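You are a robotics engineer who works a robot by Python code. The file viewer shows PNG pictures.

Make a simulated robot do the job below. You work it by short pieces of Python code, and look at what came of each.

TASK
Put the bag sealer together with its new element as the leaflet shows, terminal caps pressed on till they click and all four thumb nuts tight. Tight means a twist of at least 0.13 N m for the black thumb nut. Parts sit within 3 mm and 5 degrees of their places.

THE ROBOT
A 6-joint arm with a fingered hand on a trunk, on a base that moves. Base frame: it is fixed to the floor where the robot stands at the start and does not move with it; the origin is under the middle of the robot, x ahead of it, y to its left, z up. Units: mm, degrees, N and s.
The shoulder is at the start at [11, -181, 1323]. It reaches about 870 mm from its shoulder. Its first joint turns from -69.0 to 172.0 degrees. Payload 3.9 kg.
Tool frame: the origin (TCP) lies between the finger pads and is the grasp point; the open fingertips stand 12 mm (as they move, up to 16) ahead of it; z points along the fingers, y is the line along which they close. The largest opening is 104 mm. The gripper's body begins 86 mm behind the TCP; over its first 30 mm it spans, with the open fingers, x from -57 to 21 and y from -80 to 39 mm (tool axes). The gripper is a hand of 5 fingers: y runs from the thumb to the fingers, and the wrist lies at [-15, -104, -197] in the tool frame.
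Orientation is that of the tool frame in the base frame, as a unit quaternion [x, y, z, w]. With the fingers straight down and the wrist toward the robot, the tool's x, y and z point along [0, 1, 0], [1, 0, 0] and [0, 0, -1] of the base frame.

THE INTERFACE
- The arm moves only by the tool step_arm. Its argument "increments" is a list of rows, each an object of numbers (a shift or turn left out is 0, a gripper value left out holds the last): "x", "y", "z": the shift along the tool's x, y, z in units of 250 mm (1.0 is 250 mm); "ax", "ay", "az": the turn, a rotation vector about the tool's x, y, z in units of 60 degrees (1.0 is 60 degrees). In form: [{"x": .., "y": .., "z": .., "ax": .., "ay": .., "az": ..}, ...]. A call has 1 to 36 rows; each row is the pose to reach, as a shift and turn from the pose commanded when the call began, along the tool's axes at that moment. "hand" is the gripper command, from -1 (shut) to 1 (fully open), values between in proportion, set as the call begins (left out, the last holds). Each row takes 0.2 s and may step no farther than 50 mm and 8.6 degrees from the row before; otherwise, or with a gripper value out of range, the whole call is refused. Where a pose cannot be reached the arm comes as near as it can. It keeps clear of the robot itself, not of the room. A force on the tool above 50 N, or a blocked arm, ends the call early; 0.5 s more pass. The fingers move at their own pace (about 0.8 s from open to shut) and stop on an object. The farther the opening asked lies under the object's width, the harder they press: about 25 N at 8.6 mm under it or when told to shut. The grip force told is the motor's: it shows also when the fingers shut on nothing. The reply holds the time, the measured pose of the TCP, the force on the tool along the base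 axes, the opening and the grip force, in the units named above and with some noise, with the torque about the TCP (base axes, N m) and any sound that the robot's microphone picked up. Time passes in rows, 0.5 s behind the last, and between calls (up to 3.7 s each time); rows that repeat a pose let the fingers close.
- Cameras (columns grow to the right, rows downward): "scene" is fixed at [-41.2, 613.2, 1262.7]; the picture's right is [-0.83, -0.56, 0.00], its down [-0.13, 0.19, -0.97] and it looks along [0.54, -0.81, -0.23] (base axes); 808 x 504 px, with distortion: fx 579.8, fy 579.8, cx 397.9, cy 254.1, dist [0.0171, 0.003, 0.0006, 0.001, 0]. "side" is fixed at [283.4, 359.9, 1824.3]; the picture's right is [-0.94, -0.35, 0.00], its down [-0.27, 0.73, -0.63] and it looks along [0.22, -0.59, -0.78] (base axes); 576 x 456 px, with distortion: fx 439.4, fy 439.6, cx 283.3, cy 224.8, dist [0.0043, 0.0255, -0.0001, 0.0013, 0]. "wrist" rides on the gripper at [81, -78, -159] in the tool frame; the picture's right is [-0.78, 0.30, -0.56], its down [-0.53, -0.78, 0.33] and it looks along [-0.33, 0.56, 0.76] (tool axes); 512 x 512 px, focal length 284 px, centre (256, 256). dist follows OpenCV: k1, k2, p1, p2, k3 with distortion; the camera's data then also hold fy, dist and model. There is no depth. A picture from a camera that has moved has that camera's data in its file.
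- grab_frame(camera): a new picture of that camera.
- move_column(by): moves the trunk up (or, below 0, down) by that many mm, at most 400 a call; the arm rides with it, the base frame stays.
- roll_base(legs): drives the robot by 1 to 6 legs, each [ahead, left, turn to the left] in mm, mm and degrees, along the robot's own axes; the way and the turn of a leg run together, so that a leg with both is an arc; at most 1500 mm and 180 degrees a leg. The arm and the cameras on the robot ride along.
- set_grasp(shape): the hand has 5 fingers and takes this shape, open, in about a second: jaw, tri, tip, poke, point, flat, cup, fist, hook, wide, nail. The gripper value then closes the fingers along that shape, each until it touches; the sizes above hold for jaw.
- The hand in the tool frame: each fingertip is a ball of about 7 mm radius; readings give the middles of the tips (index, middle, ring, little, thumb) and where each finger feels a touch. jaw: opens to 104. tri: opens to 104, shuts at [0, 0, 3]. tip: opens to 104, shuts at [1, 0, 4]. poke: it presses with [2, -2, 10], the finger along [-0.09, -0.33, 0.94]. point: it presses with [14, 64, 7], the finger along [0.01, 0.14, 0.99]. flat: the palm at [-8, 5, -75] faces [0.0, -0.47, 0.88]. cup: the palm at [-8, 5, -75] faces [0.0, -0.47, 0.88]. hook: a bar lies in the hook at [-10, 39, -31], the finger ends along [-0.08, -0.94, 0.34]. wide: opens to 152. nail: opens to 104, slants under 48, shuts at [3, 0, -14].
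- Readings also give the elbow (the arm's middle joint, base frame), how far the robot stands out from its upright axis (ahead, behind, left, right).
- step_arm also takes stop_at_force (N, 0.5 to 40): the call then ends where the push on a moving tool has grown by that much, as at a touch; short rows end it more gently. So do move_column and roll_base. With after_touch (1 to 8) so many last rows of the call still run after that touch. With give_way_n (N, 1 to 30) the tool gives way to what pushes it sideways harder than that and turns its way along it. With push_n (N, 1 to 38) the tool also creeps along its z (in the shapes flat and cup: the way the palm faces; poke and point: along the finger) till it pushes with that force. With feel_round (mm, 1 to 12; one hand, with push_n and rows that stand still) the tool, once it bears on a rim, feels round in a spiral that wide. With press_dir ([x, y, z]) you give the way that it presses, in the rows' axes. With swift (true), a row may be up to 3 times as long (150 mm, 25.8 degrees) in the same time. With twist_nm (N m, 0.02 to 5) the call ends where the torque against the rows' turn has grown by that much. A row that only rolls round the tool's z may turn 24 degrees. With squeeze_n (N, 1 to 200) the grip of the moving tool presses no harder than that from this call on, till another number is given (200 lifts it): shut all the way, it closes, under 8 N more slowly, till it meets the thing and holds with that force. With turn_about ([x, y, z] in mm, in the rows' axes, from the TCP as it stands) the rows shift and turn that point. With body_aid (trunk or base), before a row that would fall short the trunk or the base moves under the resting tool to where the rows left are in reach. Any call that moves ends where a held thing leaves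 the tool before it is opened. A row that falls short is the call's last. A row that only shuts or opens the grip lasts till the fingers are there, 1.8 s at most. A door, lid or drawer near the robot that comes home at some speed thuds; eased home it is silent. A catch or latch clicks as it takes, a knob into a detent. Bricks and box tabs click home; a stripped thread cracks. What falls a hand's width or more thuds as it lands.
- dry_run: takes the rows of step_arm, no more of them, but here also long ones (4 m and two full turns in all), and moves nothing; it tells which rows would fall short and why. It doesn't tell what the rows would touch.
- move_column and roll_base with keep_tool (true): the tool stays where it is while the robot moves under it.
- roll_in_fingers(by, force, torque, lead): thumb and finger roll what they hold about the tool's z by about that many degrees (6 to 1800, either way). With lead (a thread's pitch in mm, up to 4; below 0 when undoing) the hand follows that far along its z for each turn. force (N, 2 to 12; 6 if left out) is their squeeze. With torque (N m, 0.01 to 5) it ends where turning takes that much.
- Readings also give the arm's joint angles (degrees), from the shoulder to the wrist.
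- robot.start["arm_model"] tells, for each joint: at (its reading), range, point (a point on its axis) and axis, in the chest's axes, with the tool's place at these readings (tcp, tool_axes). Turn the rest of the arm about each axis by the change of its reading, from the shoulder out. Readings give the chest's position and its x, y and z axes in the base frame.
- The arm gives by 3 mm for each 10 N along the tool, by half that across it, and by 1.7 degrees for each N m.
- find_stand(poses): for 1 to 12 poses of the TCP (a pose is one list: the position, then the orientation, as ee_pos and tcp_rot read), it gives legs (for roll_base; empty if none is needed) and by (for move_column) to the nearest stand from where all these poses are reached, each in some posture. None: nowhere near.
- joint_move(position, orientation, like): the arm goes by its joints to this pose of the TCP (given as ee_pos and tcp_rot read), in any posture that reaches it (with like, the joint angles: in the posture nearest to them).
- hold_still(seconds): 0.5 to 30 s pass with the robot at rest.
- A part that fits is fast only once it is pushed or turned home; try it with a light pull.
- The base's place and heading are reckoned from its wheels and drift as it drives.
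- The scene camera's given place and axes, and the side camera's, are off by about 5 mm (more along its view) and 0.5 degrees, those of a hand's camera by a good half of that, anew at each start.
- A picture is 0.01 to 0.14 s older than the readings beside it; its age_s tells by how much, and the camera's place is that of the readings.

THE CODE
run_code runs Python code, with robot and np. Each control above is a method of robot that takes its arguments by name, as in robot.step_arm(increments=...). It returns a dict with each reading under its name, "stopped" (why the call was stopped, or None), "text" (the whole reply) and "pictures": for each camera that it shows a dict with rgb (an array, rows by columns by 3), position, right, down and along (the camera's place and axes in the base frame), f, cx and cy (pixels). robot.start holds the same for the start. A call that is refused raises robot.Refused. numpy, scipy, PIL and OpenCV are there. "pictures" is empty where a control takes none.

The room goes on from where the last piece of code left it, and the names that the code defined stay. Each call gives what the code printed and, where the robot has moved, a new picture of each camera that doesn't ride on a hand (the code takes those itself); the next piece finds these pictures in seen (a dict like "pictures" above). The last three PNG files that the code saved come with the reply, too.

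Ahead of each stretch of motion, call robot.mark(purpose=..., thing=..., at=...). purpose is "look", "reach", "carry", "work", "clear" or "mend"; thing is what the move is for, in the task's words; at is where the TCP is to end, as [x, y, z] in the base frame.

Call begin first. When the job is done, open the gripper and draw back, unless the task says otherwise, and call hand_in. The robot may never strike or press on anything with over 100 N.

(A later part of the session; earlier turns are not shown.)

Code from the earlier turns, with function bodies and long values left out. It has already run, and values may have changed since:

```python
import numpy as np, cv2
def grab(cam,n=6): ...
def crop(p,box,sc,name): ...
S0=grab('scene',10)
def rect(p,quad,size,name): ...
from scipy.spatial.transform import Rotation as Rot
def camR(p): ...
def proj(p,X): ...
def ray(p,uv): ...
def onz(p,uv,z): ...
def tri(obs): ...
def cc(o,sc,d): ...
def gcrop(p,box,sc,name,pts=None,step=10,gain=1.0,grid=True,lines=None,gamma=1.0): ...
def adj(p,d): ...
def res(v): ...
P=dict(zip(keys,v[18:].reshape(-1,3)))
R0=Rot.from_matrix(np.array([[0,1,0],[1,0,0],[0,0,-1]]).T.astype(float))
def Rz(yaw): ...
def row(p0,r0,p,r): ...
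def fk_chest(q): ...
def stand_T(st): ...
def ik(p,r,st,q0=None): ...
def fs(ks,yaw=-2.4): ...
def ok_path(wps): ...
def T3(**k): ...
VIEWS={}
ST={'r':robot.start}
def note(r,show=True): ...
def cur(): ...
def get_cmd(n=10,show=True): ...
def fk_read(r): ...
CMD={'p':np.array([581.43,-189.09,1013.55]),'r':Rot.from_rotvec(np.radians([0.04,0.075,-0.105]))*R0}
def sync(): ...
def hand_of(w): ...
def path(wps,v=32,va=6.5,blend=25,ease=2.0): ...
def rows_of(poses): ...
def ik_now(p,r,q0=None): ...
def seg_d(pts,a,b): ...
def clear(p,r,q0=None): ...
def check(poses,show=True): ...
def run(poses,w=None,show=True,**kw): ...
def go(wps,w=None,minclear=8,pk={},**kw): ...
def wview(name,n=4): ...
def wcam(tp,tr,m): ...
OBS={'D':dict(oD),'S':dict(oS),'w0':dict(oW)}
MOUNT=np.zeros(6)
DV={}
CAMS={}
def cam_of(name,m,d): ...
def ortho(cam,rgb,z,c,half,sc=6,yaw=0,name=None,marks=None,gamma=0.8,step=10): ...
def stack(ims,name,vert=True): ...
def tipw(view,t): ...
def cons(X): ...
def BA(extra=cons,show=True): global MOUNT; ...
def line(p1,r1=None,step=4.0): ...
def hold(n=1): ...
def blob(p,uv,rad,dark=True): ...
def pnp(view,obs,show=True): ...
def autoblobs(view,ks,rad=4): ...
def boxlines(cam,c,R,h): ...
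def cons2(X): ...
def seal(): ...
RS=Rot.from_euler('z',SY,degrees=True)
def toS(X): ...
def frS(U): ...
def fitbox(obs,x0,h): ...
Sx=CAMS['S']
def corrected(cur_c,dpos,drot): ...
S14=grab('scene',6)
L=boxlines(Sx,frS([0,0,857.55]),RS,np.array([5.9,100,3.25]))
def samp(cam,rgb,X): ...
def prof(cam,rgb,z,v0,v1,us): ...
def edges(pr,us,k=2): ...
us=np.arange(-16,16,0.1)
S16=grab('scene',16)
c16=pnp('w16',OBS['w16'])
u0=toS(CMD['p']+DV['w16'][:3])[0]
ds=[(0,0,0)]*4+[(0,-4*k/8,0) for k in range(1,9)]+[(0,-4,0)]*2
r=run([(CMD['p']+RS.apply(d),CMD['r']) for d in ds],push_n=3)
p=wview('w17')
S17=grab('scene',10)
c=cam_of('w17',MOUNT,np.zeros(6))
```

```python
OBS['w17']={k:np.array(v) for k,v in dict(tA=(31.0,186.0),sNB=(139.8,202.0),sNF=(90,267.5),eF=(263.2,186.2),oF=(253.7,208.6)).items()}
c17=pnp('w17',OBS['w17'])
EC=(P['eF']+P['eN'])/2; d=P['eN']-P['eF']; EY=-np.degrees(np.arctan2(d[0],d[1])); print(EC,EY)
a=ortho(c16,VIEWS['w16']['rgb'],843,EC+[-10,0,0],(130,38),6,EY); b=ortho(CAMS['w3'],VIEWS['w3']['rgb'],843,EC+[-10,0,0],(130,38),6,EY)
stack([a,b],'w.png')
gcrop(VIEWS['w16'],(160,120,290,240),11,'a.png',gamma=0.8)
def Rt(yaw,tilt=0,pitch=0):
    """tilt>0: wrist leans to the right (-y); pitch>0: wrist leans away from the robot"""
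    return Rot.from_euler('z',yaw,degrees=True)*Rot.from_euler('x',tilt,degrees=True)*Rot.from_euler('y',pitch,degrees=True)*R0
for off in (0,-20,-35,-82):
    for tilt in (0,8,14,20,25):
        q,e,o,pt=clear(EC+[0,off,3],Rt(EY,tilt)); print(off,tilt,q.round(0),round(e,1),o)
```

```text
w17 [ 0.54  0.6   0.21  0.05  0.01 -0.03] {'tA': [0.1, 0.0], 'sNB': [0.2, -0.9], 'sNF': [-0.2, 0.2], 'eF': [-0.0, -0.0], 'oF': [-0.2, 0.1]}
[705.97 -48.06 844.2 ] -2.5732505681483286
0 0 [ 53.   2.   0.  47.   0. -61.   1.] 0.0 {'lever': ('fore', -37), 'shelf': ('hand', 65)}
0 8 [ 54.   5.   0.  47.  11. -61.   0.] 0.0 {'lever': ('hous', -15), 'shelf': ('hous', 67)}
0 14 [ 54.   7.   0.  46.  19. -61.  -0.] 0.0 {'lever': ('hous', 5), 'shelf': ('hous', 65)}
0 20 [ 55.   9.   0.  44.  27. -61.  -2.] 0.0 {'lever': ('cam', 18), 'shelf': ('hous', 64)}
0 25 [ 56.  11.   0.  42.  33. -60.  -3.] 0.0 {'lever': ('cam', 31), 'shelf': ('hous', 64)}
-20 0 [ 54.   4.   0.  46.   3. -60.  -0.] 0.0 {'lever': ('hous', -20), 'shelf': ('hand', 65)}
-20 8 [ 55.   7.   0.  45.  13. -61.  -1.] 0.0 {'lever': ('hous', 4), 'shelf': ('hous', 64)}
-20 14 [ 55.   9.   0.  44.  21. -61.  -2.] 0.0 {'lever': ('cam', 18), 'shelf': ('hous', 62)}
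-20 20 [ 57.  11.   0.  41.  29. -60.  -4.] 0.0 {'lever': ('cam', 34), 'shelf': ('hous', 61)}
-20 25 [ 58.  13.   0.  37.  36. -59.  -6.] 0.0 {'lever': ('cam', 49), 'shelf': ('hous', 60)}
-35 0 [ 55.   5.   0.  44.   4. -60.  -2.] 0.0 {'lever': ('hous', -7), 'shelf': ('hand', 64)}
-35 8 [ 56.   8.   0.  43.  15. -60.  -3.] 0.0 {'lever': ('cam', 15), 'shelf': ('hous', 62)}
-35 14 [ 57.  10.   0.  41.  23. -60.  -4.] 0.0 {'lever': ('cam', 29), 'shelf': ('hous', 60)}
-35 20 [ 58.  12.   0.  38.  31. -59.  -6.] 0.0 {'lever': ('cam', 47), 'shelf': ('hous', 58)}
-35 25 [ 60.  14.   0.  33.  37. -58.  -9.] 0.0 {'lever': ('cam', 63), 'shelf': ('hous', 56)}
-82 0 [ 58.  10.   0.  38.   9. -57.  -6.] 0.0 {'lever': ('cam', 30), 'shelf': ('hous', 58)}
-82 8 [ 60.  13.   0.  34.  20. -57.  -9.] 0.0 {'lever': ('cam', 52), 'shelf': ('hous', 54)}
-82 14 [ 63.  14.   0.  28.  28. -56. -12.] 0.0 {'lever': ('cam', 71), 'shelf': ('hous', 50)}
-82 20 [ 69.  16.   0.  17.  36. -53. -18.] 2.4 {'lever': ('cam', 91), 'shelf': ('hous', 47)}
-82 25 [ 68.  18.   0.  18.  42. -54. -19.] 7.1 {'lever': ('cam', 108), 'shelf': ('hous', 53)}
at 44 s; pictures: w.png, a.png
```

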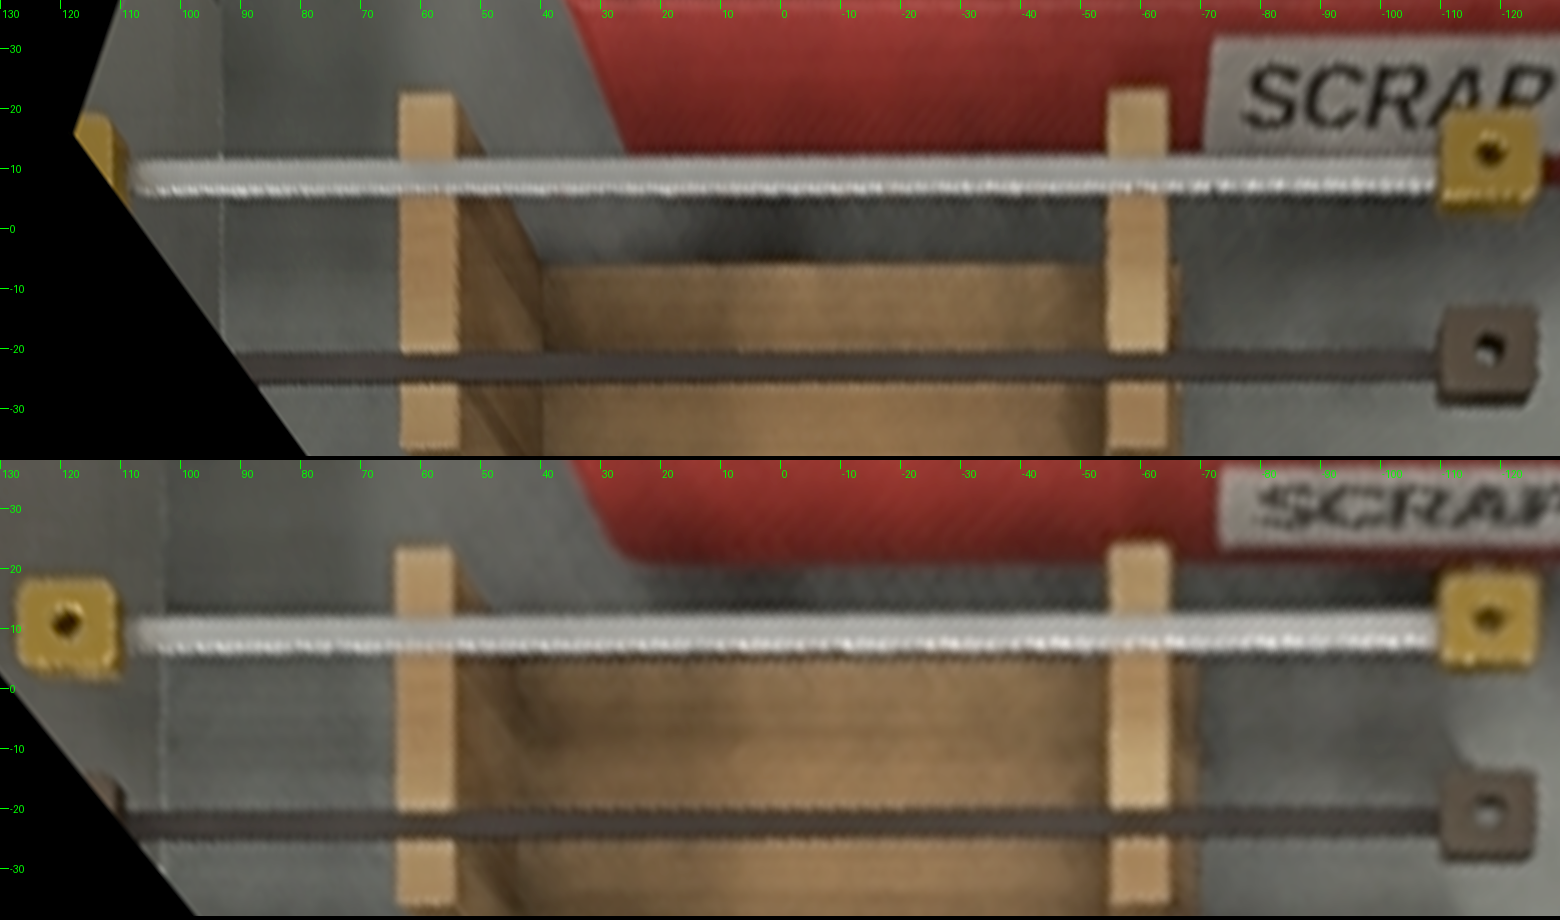

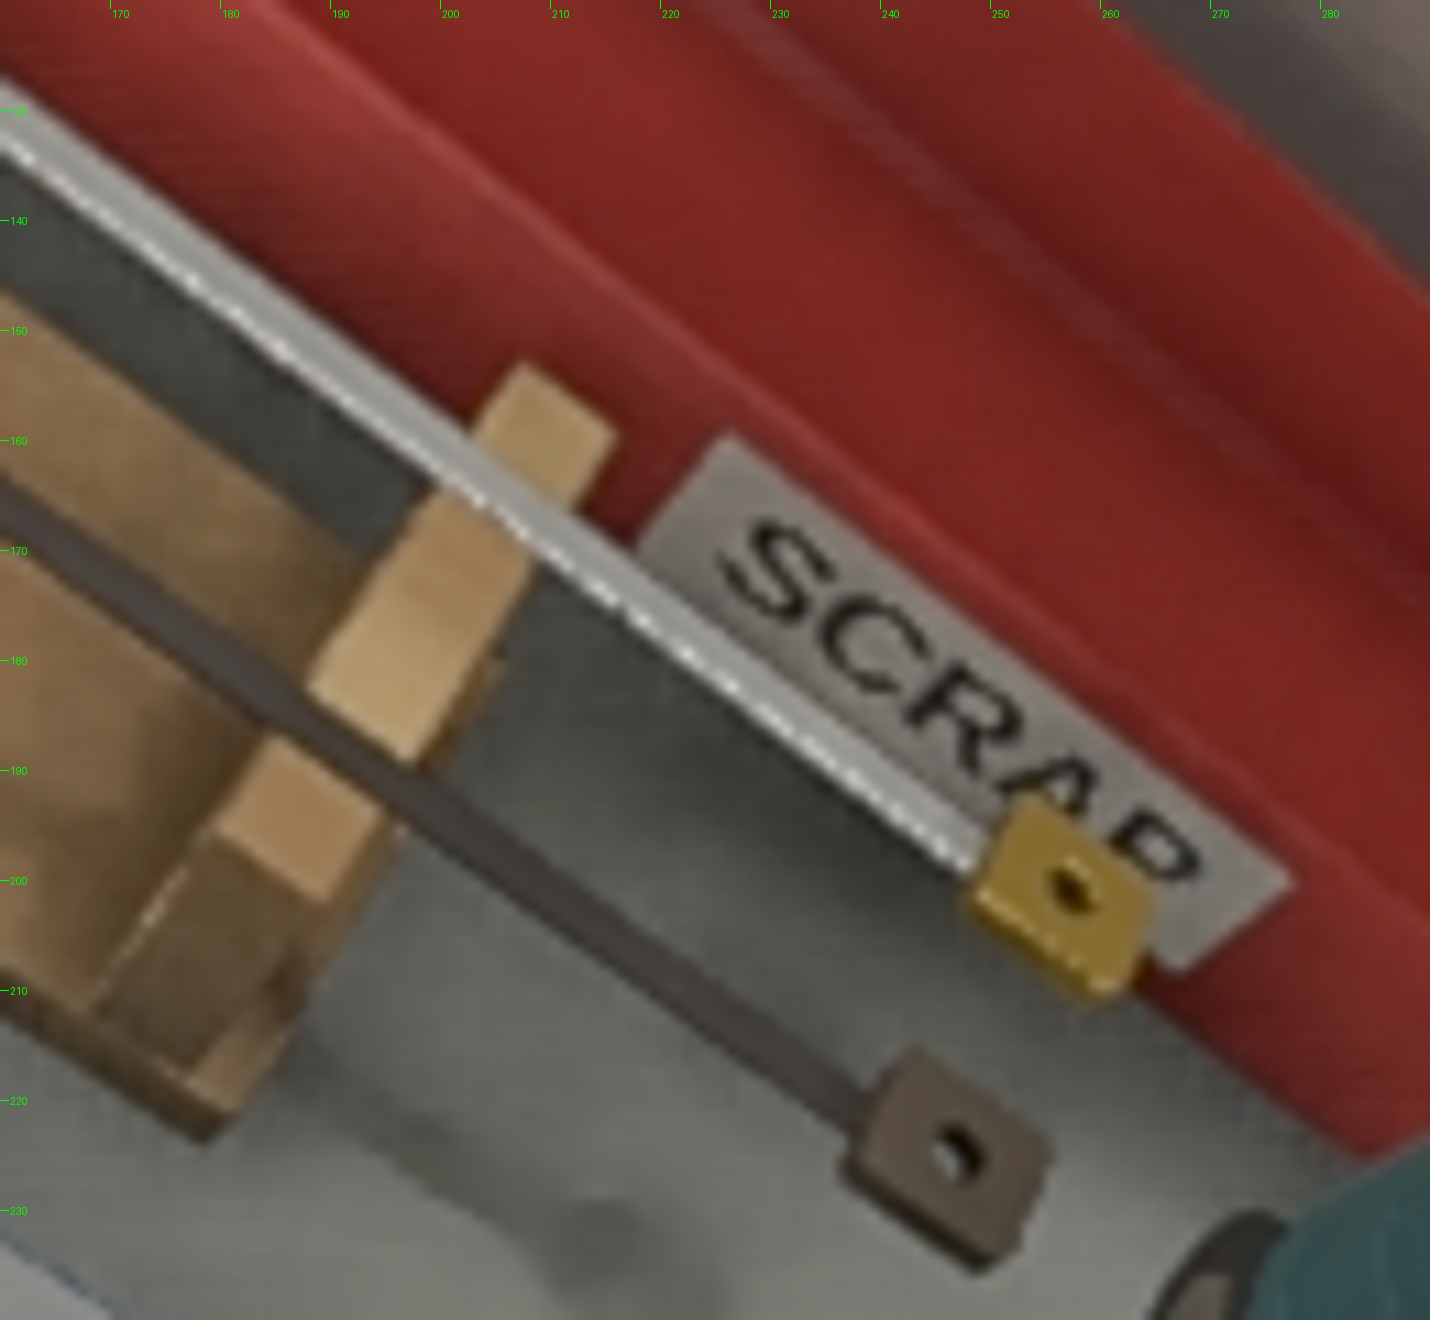

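```python
RE=Rot.from_euler('z',EY,degrees=True)
Re=Rt(EY,8)
G=EC*[1,1,0]+RE.apply([0,-36,0])+[0,0,841.4]      # point on the ribbon
PIN=np.array([0,-1.0,3.6])                       # pinch centre in the tool frame (tri)
tg=G-Re.apply(PIN); print(tg)
robot.mark(purpose='reach',thing='new element',at=list(tg))
r=run([(CMD['p']+[0,0,0.5],CMD['r'])],w=17)
r=go([(CMD['p']+[0,0,30],CMD['r']),((690,-165,900),Rt(EY,6)),(tg+[0,-10,45],Re),(tg+[0,0,16],Re)],pk=dict(v=28,blend=22))
print(r['fingertips'],r['joint angles'])
p=wview('w18'); S18=grab('scene',8); c=cam_of('w18',MOUNT,np.zeros(6))
gcrop(p,(0,100,400,512),3.4,'w.png',step=20,pts=proj(c,[P[k] for k in ('eN','eF','oN','oF','tA','sNB')]))
```

```text
[705.33 -84.57 844.96]
t 45.8 pos [568.2, -177.1, 866.8] F [-0.1, 0.0, 0.5] T [0.0, 0.01, 0.02] w 15.8 g 0.1 stop None
    joints allow a turn about the tool's z of: [130.0, -80.0]
12 rows {'lever': ('cam', 16), 'shelf': ('hand', 41)} q [ 55.   8.   0.  46.  15. -63.  -2.] elbow [ 302.  -27. 1045.] every row is in reach
t 48.7 pos [705.8, -83.8, 860.6] F [0.3, -0.3, 0.2] T [0.01, -0.01, -0.03] w 16.1 g 0.0 stop None
    joints allow a turn about the tool's z of: [50.0, -20.0]
[[9.2, 14.6, 4.3], [-8.2, 16.5, 4.4], [-24.5, -7.3, -54.7], [-35.9, -7.9, -61.5], [-0.1, -16.0, 2.2]] [54.7, 8.4, 0.0, 47.8, 14.3, -63.3, -2.1]
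at 49 s; pictures: scene, side, w.png
```

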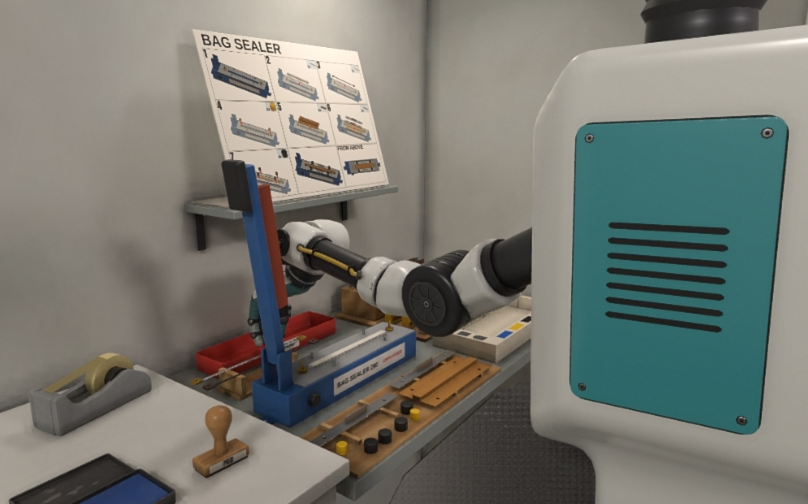

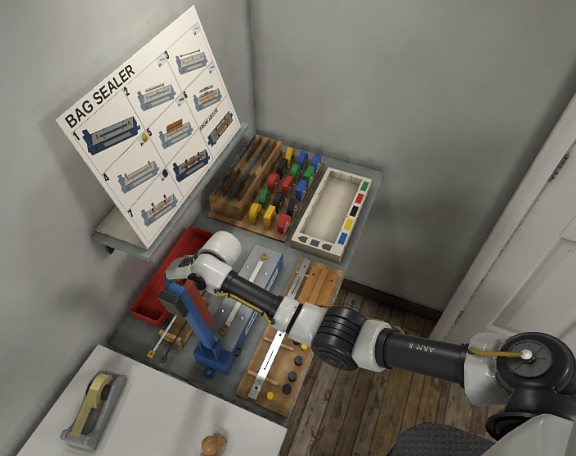

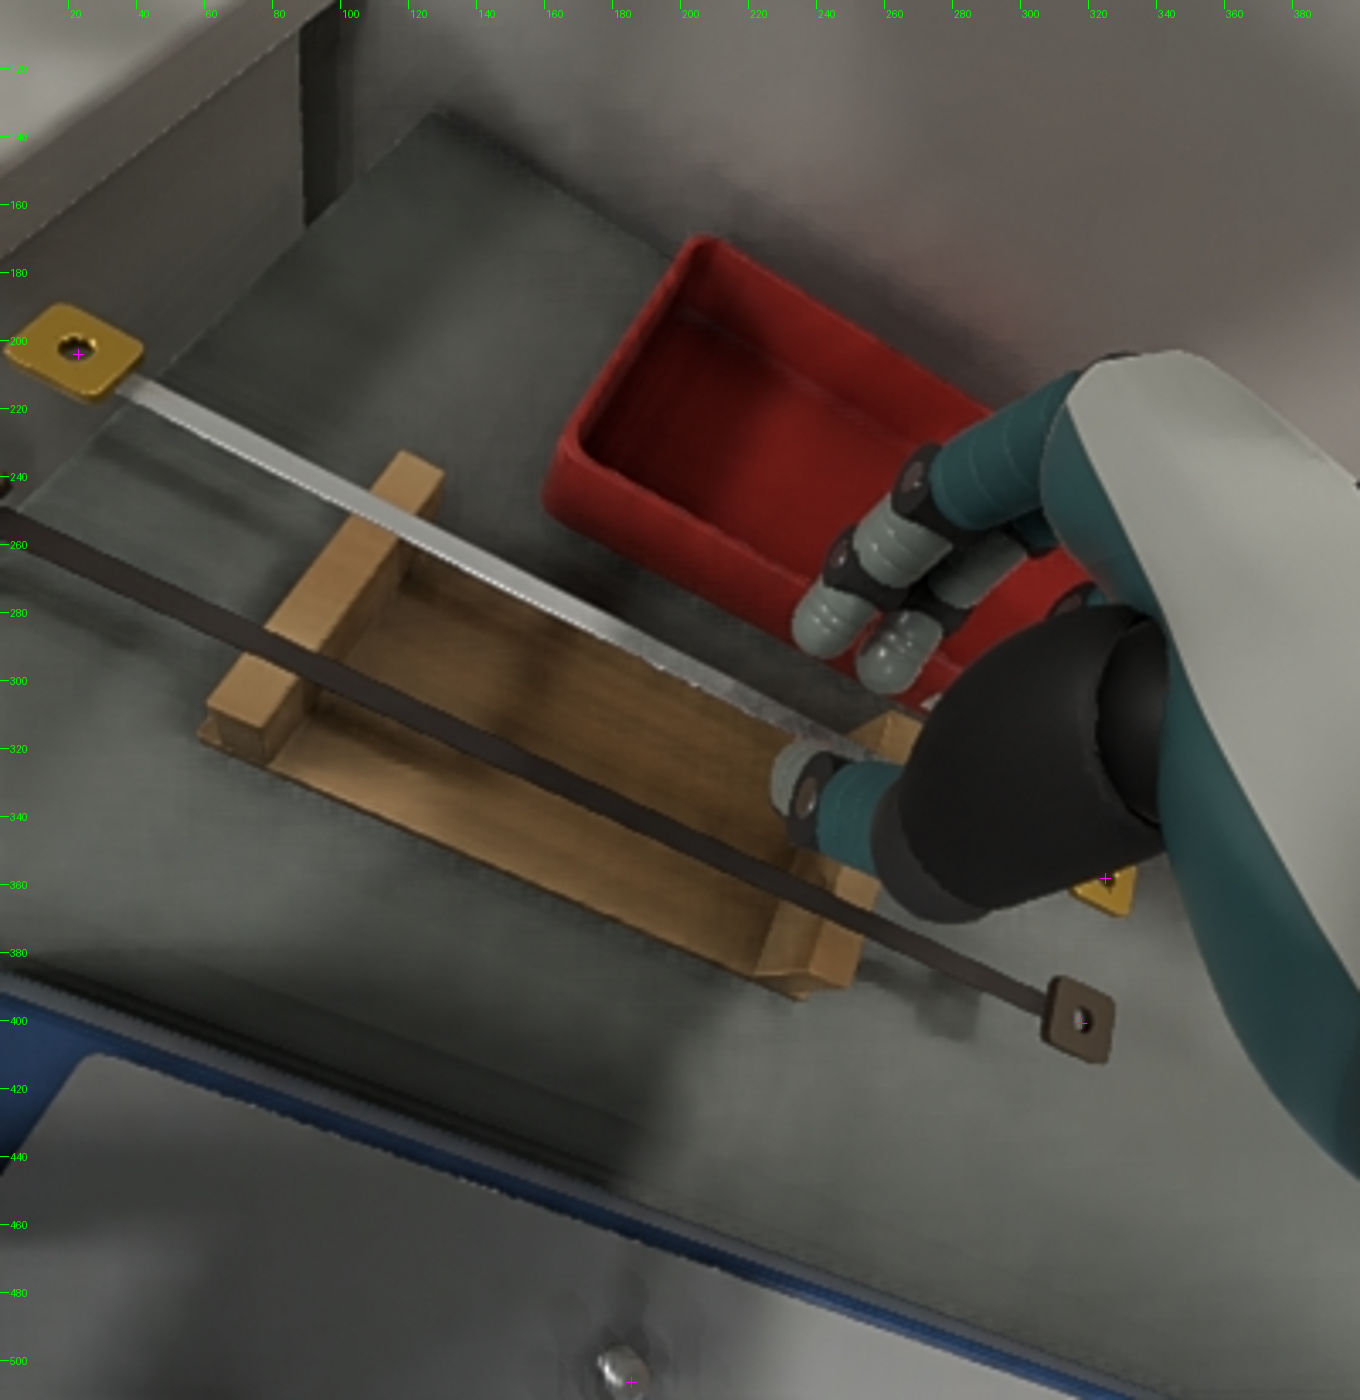

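```python
p=VIEWS['w18']
a=gcrop(p,(0,180,60,230),14,'a.png',gamma=0.8); b=gcrop(p,(295,345,345,420),12,'a.png',gamma=0.8); stack([a,b],'a.png',False)
OBS['w18']={k:np.array(v) for k,v in dict(eN=(22.3,202.4),eF=(325.2,357.6),oF=(318.4,399.8),sNB=(184.3,505.0)).items()}
OBS['w16'].update(eF=np.array([257.3,200.7]),oF=np.array([247.2,224.8]))
c18=pnp('w18',OBS['w18']); c16=pnp('w16',OBS['w16'])
def profE(cam,rgb,z,v0,v1,us):
    vs=np.arange(v0,v1,0.5); U,V=np.meshgrid(us,vs); X=(RE.apply(np.stack([U,V,np.full_like(U,z)],-1).reshape(-1,3))+EC*[1,1,0]).reshape(*U.shape,3)
    return samp(cam,rgb,X).mean(0)
import matplotlib; matplotlib.use('Agg'); import matplotlib.pyplot as plt
us=np.arange(-40,10,0.1); plt.figure(figsize=(14,7))
for nm in ('w18','w16','w3'):
    pr=profE(CAMS[nm],VIEWS[nm]['rgb'],841.4,0,40,us); plt.plot(us,pr[:,2],label=nm+str(RE.inv().apply(CAMS[nm]['position']-EC).round(0)))
plt.legend();plt.grid();plt.xticks(range(-40,10,2));plt.savefig('b.png')
print([RE.inv().apply(tipw('w18',t)-G) for t in ST['r']['fingertips']])
```

```text
w18 [-0.53 -0.83 -0.68  0.09  0.02  0.08] {'eN': [0.1, -0.0], 'eF': [-0.1, -0.3], 'oF': [-0.4, 0.1], 'sNB': [0.2, 0.1]}
w16 [ 0.2   1.44 -0.06  0.02  0.36  0.02] {'tA': [0.1, -0.4], 'tAtop': [0.0, 0.0], 'sNB': [-0.0, -0.3], 'sNF': [-0.1, 0.4], 'tB': [0.2, -0.2], 'tBtop': [0.0, -0.1], 'eF': [-0.0, 0.3], 'oF': [-0.3, 0.3]}
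Traceback (most recent call last):
  File "code43", line 10, in <module>
    import matplotlib; matplotlib.use('Agg'); import matplotlib.pyplot as plt
    ^^^^^^^^^^^^^^^^^
ModuleNotFoundError: No module named 'matplotlib'
at 49 s; pictures: a.png
```

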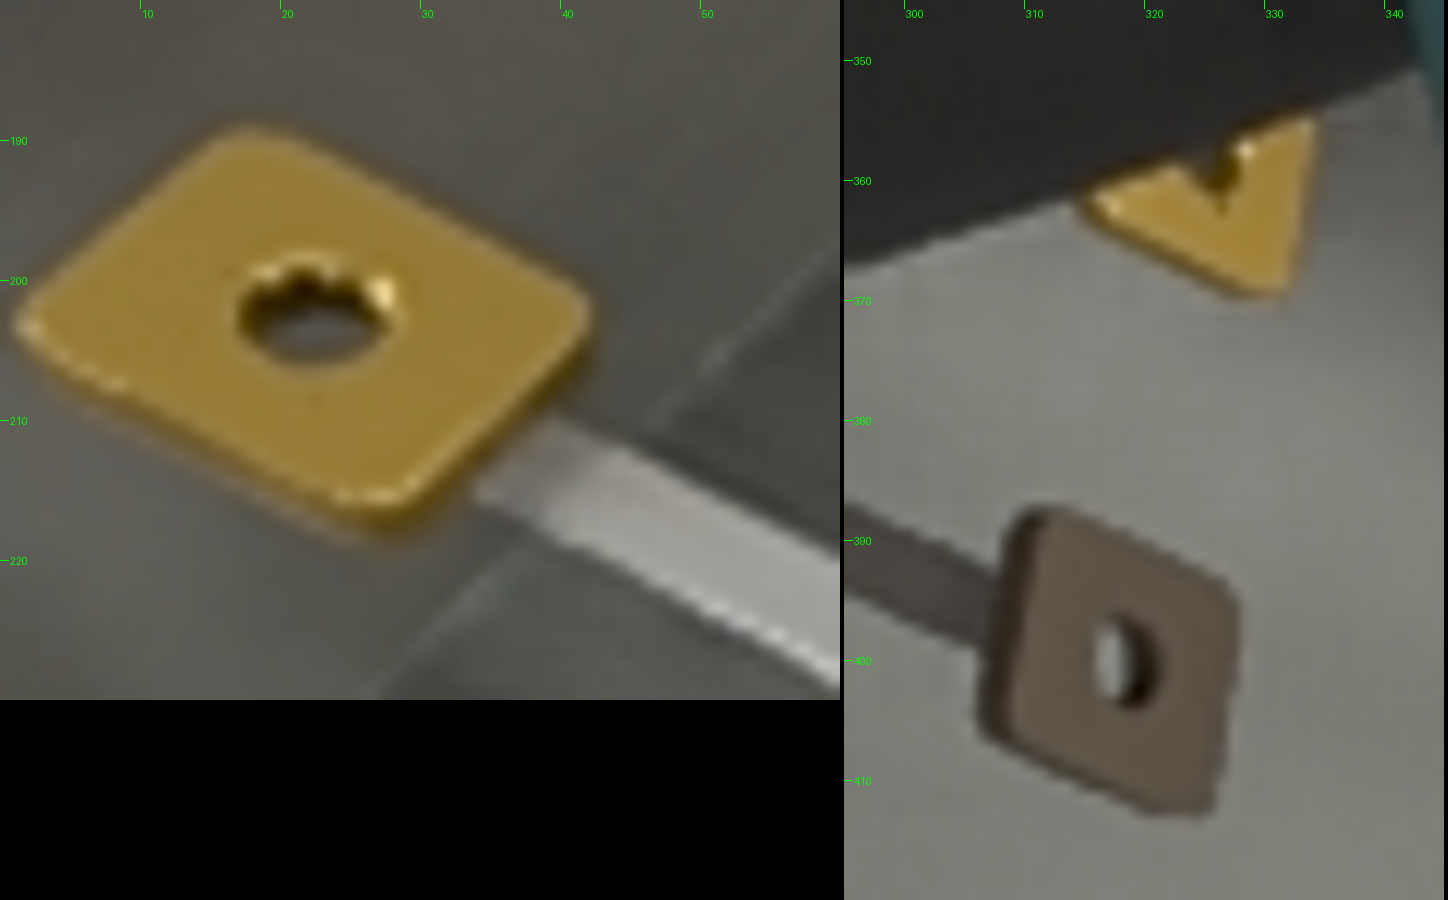

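```python
OBS['w18']['oF']=np.array([318.6,400.2])
c18=pnp('w18',OBS['w18'])
for nm in ('w18','w16','w3'):
    cp=RE.inv().apply(CAMS[nm]['position']-EC*[1,1,0]); out=[]
    for us in (np.arange(-7,7,0.1),np.arange(-39,-25,0.1)):
        pr=profE(CAMS[nm],VIEWS[nm]['rgb'],841.4,55,62,us)[:,:]
        g=np.abs(np.gradient(pr[:,2]-pr[:,0],us)); m=len(us)//2; e=[]
        for sl in (slice(0,m),slice(m,None)):
            gg=g[sl];w=np.clip(gg-0.5*gg.max(),0,None); e.append((w*us[sl]).sum()/w.sum())
        out.append((round(np.mean(e),2),round(e[1]-e[0],2)))
    print(nm,'slope',round(-cp[0]/(cp[2]-841.4),2),out)
print([RE.inv().apply(tipw('w18',t)-G) for t in ST['r']['fingertips']])
```

```text
w18 [-0.47 -0.8  -0.69  0.09  0.02  0.1 ] {'eN': [0.1, -0.0], 'eF': [-0.0, -0.1], 'oF': [-0.6, -0.1], 'sNB': [0.2, 0.3]}
w18 slope 0.41 [(np.float64(-0.48), np.float64(5.41)), (np.float64(-32.47), np.float64(4.79))]
w16 slope 0.98 [(np.float64(-1.16), np.float64(5.88)), (np.float64(-32.84), np.float64(4.95))]
w3 slope 0.6 [(np.float64(-0.21), np.float64(5.88)), (np.float64(-32.12), np.float64(4.6))]
[array([15.14,  8.42, 15.91]), array([17.08, -8.79, 13.36]), array([ -6.66, -33.28,  69.59]), array([ -7.24, -45.53,  74.72]), array([-15.44,  -1.14,  16.69])]
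at 49 s; pictures: none, as the robot has not moved
```

```python
pt=CMD['p']+RE.apply([0.5,0.5,-16.3])
r=go([(pt,CMD['r'])],pk=dict(v=7,ease=1))
p=wview('w19'); print(r['fingertips'])
gcrop(p,(0,150,350,410),4.4,'w.png',step=20,gamma=0.8,pts=proj(cam_of('w19',MOUNT,np.zeros(6)),[P[k] for k in ('eN','eF','oN','oF')]))
def track(v0,v1,uv,h=8,s=14,scale=None):
    """find the patch at uv of view v0 again in view v1, near the predicted place"""
    return None
```

```text
4 rows {'lever': ('cam', 15), 'shelf': ('hous', 60)} q [ 56.   8.   0.  43.  15. -60.  -3.] elbow [ 303.  -26. 1045.] every row is in reach
t 50.6 pos [704.9, -84.2, 845.3] F [-0.2, -0.3, -0.5] T [0.01, 0.03, -0.02] w 16.1 g 0.1 stop None
    joints allow a turn about the tool's z of: [50.0, -20.0]
[[9.2, 14.6, 4.3], [-8.2, 16.5, 4.4], [-24.5, -7.3, -54.7], [-35.9, -7.9, -61.5], [-0.1, -16.0, 2.2]]
at 51 s; pictures: scene, side, w.png
```

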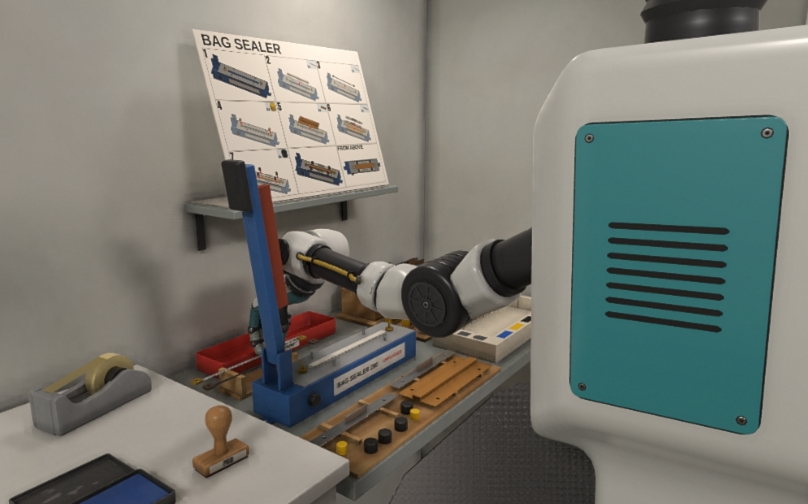

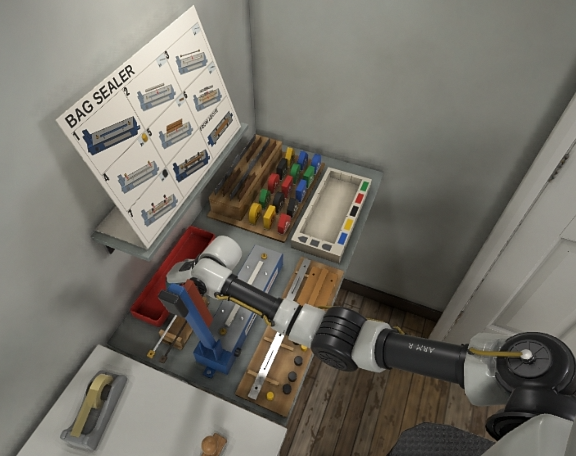

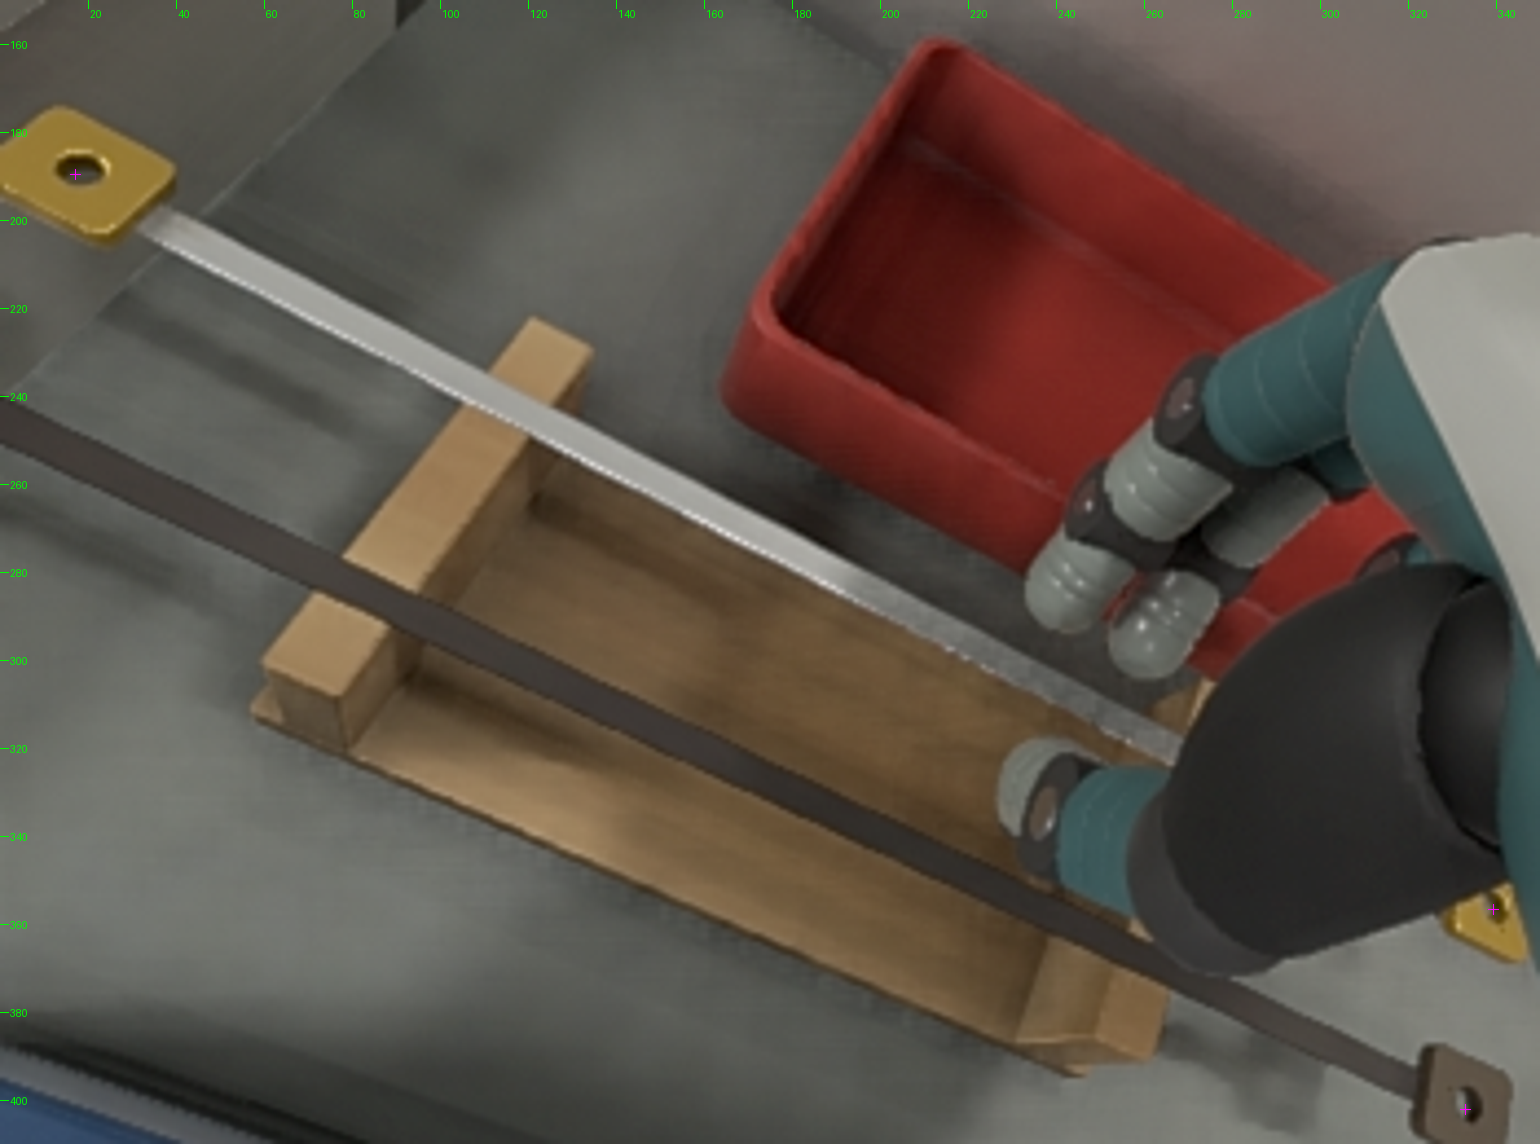

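```python
OBS['w19']={k:np.array(v) for k,v in dict(eN=(18.4,188.3),eF=(339.6,356.5),oF=(333.2,400.6)).items()}
c19=pnp('w19',OBS['w19'])
q=RE.inv().apply(tipw('w19',(0,-1.4,3.4))-G); print(q)
if abs(q[2]+0.7)<0.7:
    r=run(hold(3),w=0,squeeze_n=6); print(r['fingertips'])
    p=wview('w20'); gcrop(p,(0,150,350,410),4.4,'w.png',step=20,gamma=0.8)
```

```text
w19 [-0.8   0.03 -0.11 -0.04  0.01  0.07] {'eN': [-0.0, 0.1], 'eF': [-0.1, -0.6], 'oF': [0.0, 0.4]}
[-0.7   0.47 -0.21]
t 52.2 pos [707.3, -83.9, 846.0] F [0.8, -0.4, 2.1] T [0.04, -0.01, 0.01] w 0.0 g 6.5 stop None
    mean force: [0.0, -0.16, 0.47]
    touch: [[9.5, 1.8, 6.1], [-8.7, 0.8, 4.4], -, -, [-0.1, -3.3, 4.8]]
    joints allow a turn about the tool's z of: [50.0, -20.0]
[[9.1, 5.7, 4.7], [-8.0, 7.7, 4.1], [-25.4, -6.5, -60.6], [-34.8, -7.4, -66.6], [0.2, -9.2, 3.1]]
at 52 s; pictures: scene, side, w.png
```

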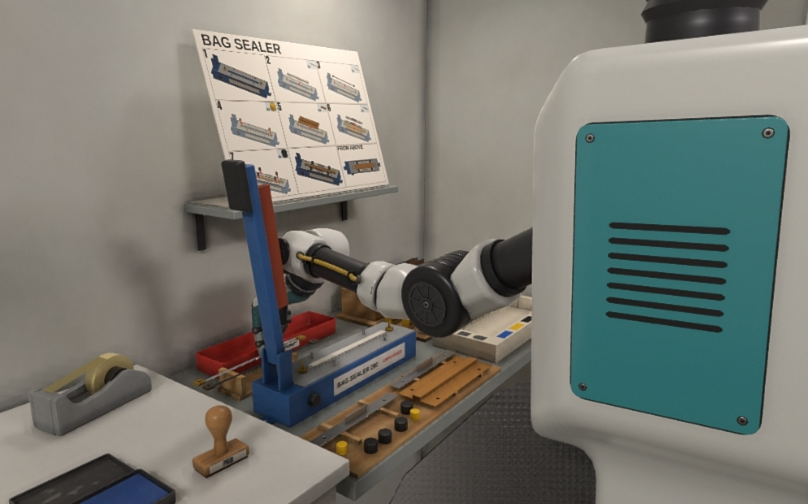

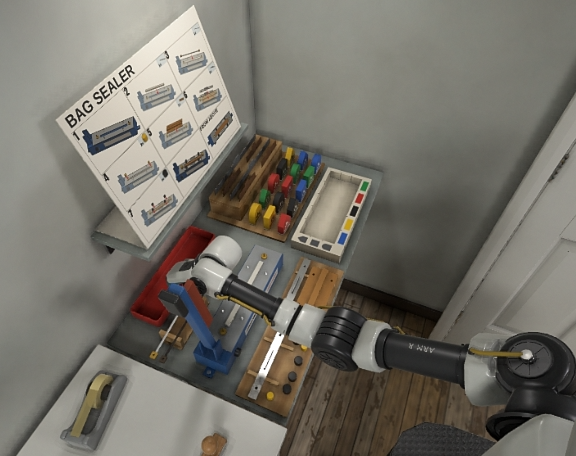

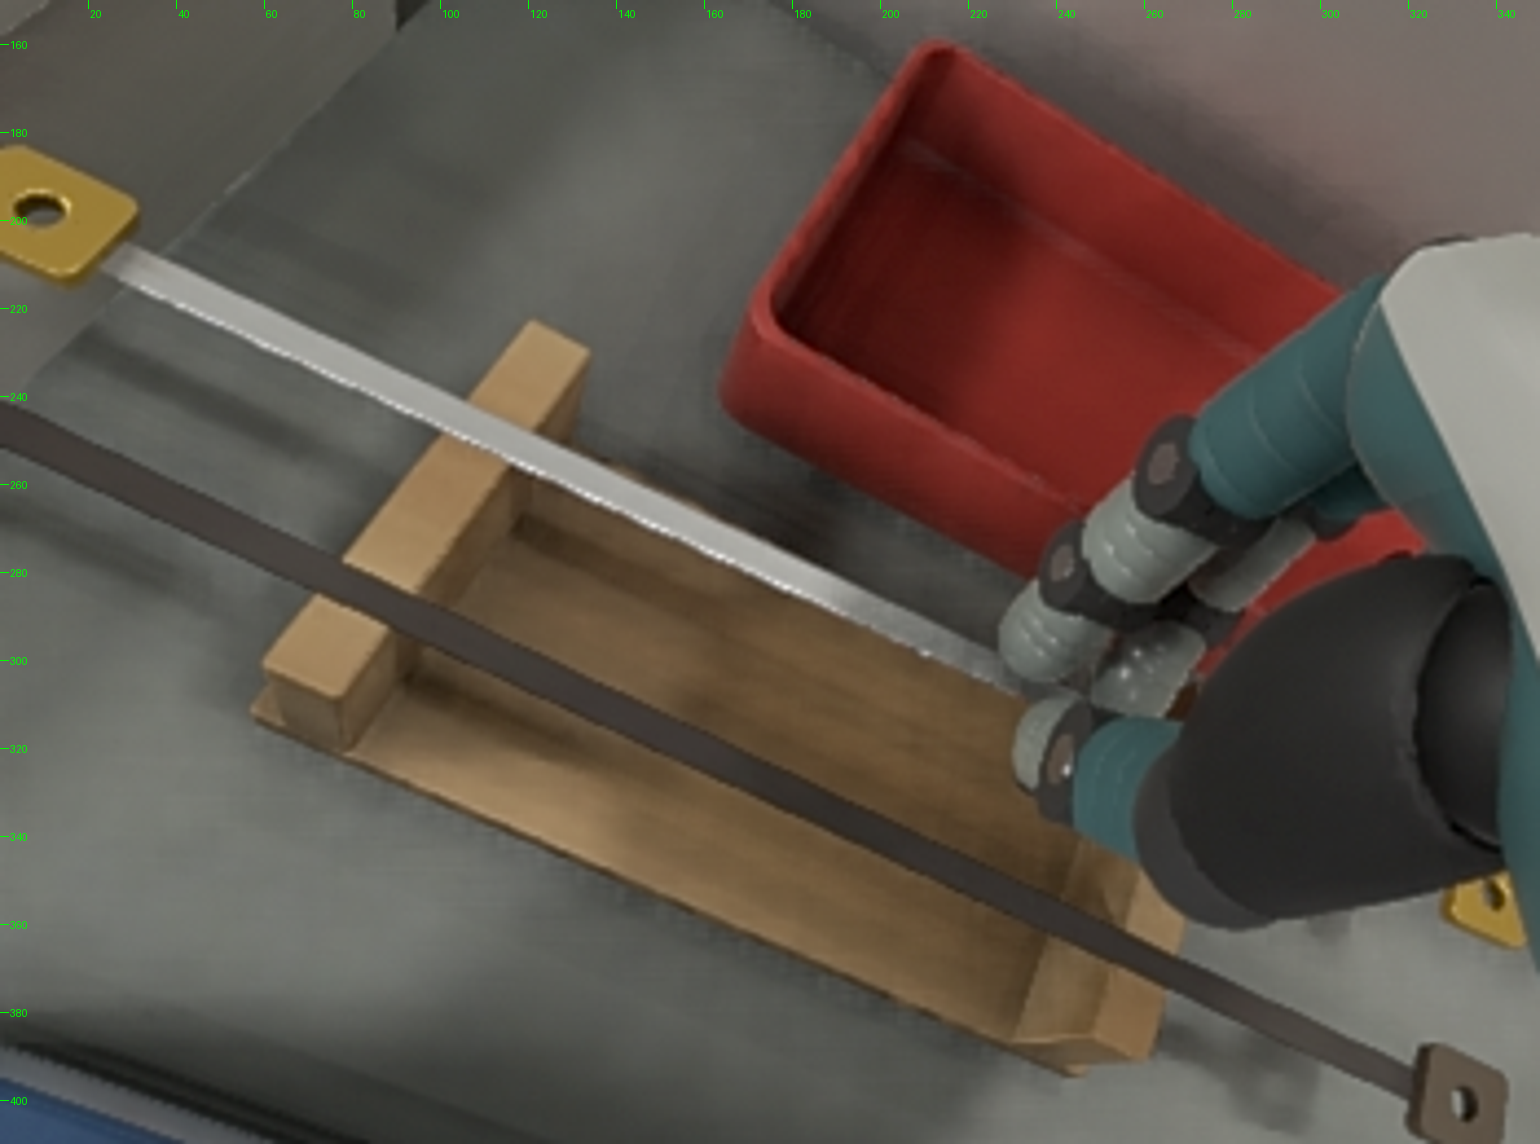

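```python
robot.mark(purpose='carry',thing='new element',at=[567,-187,880])
r=go([(CMD['p']+[0,0,14],CMD['r'])],pk=dict(v=6,ease=1)); print(r['fingertips'])
p=wview('w21'); S21=grab('scene',6)
gcrop(p,(0,150,350,410),4.4,'w.png',step=20,gamma=0.8)
gcrop(S21,(180,310,330,400),10,'a.png',gamma=0.8)
```

```text
4 rows {'lever': ('cam', 15), 'shelf': ('hous', 59)} q [ 56.   8.   0.  46.  15. -62.  -2.] elbow [ 302.  -27. 1045.] every row is in reach
t 53.5 pos [704.8, -83.3, 858.1] F [-0.8, 0.7, 0.5] T [0.0, -0.01, 0.0] w 0.0 g 5.7 stop None
    joints allow a turn about the tool's z of: [60.0, -20.0]
[[8.7, 2.1, 4.2], [-8.0, 2.3, 2.7], [-25.1, -5.0, -63.8], [-37.0, -6.2, -69.7], [-0.1, -5.0, 1.5]]
at 54 s; pictures: scene, side, w.png, a.png
```

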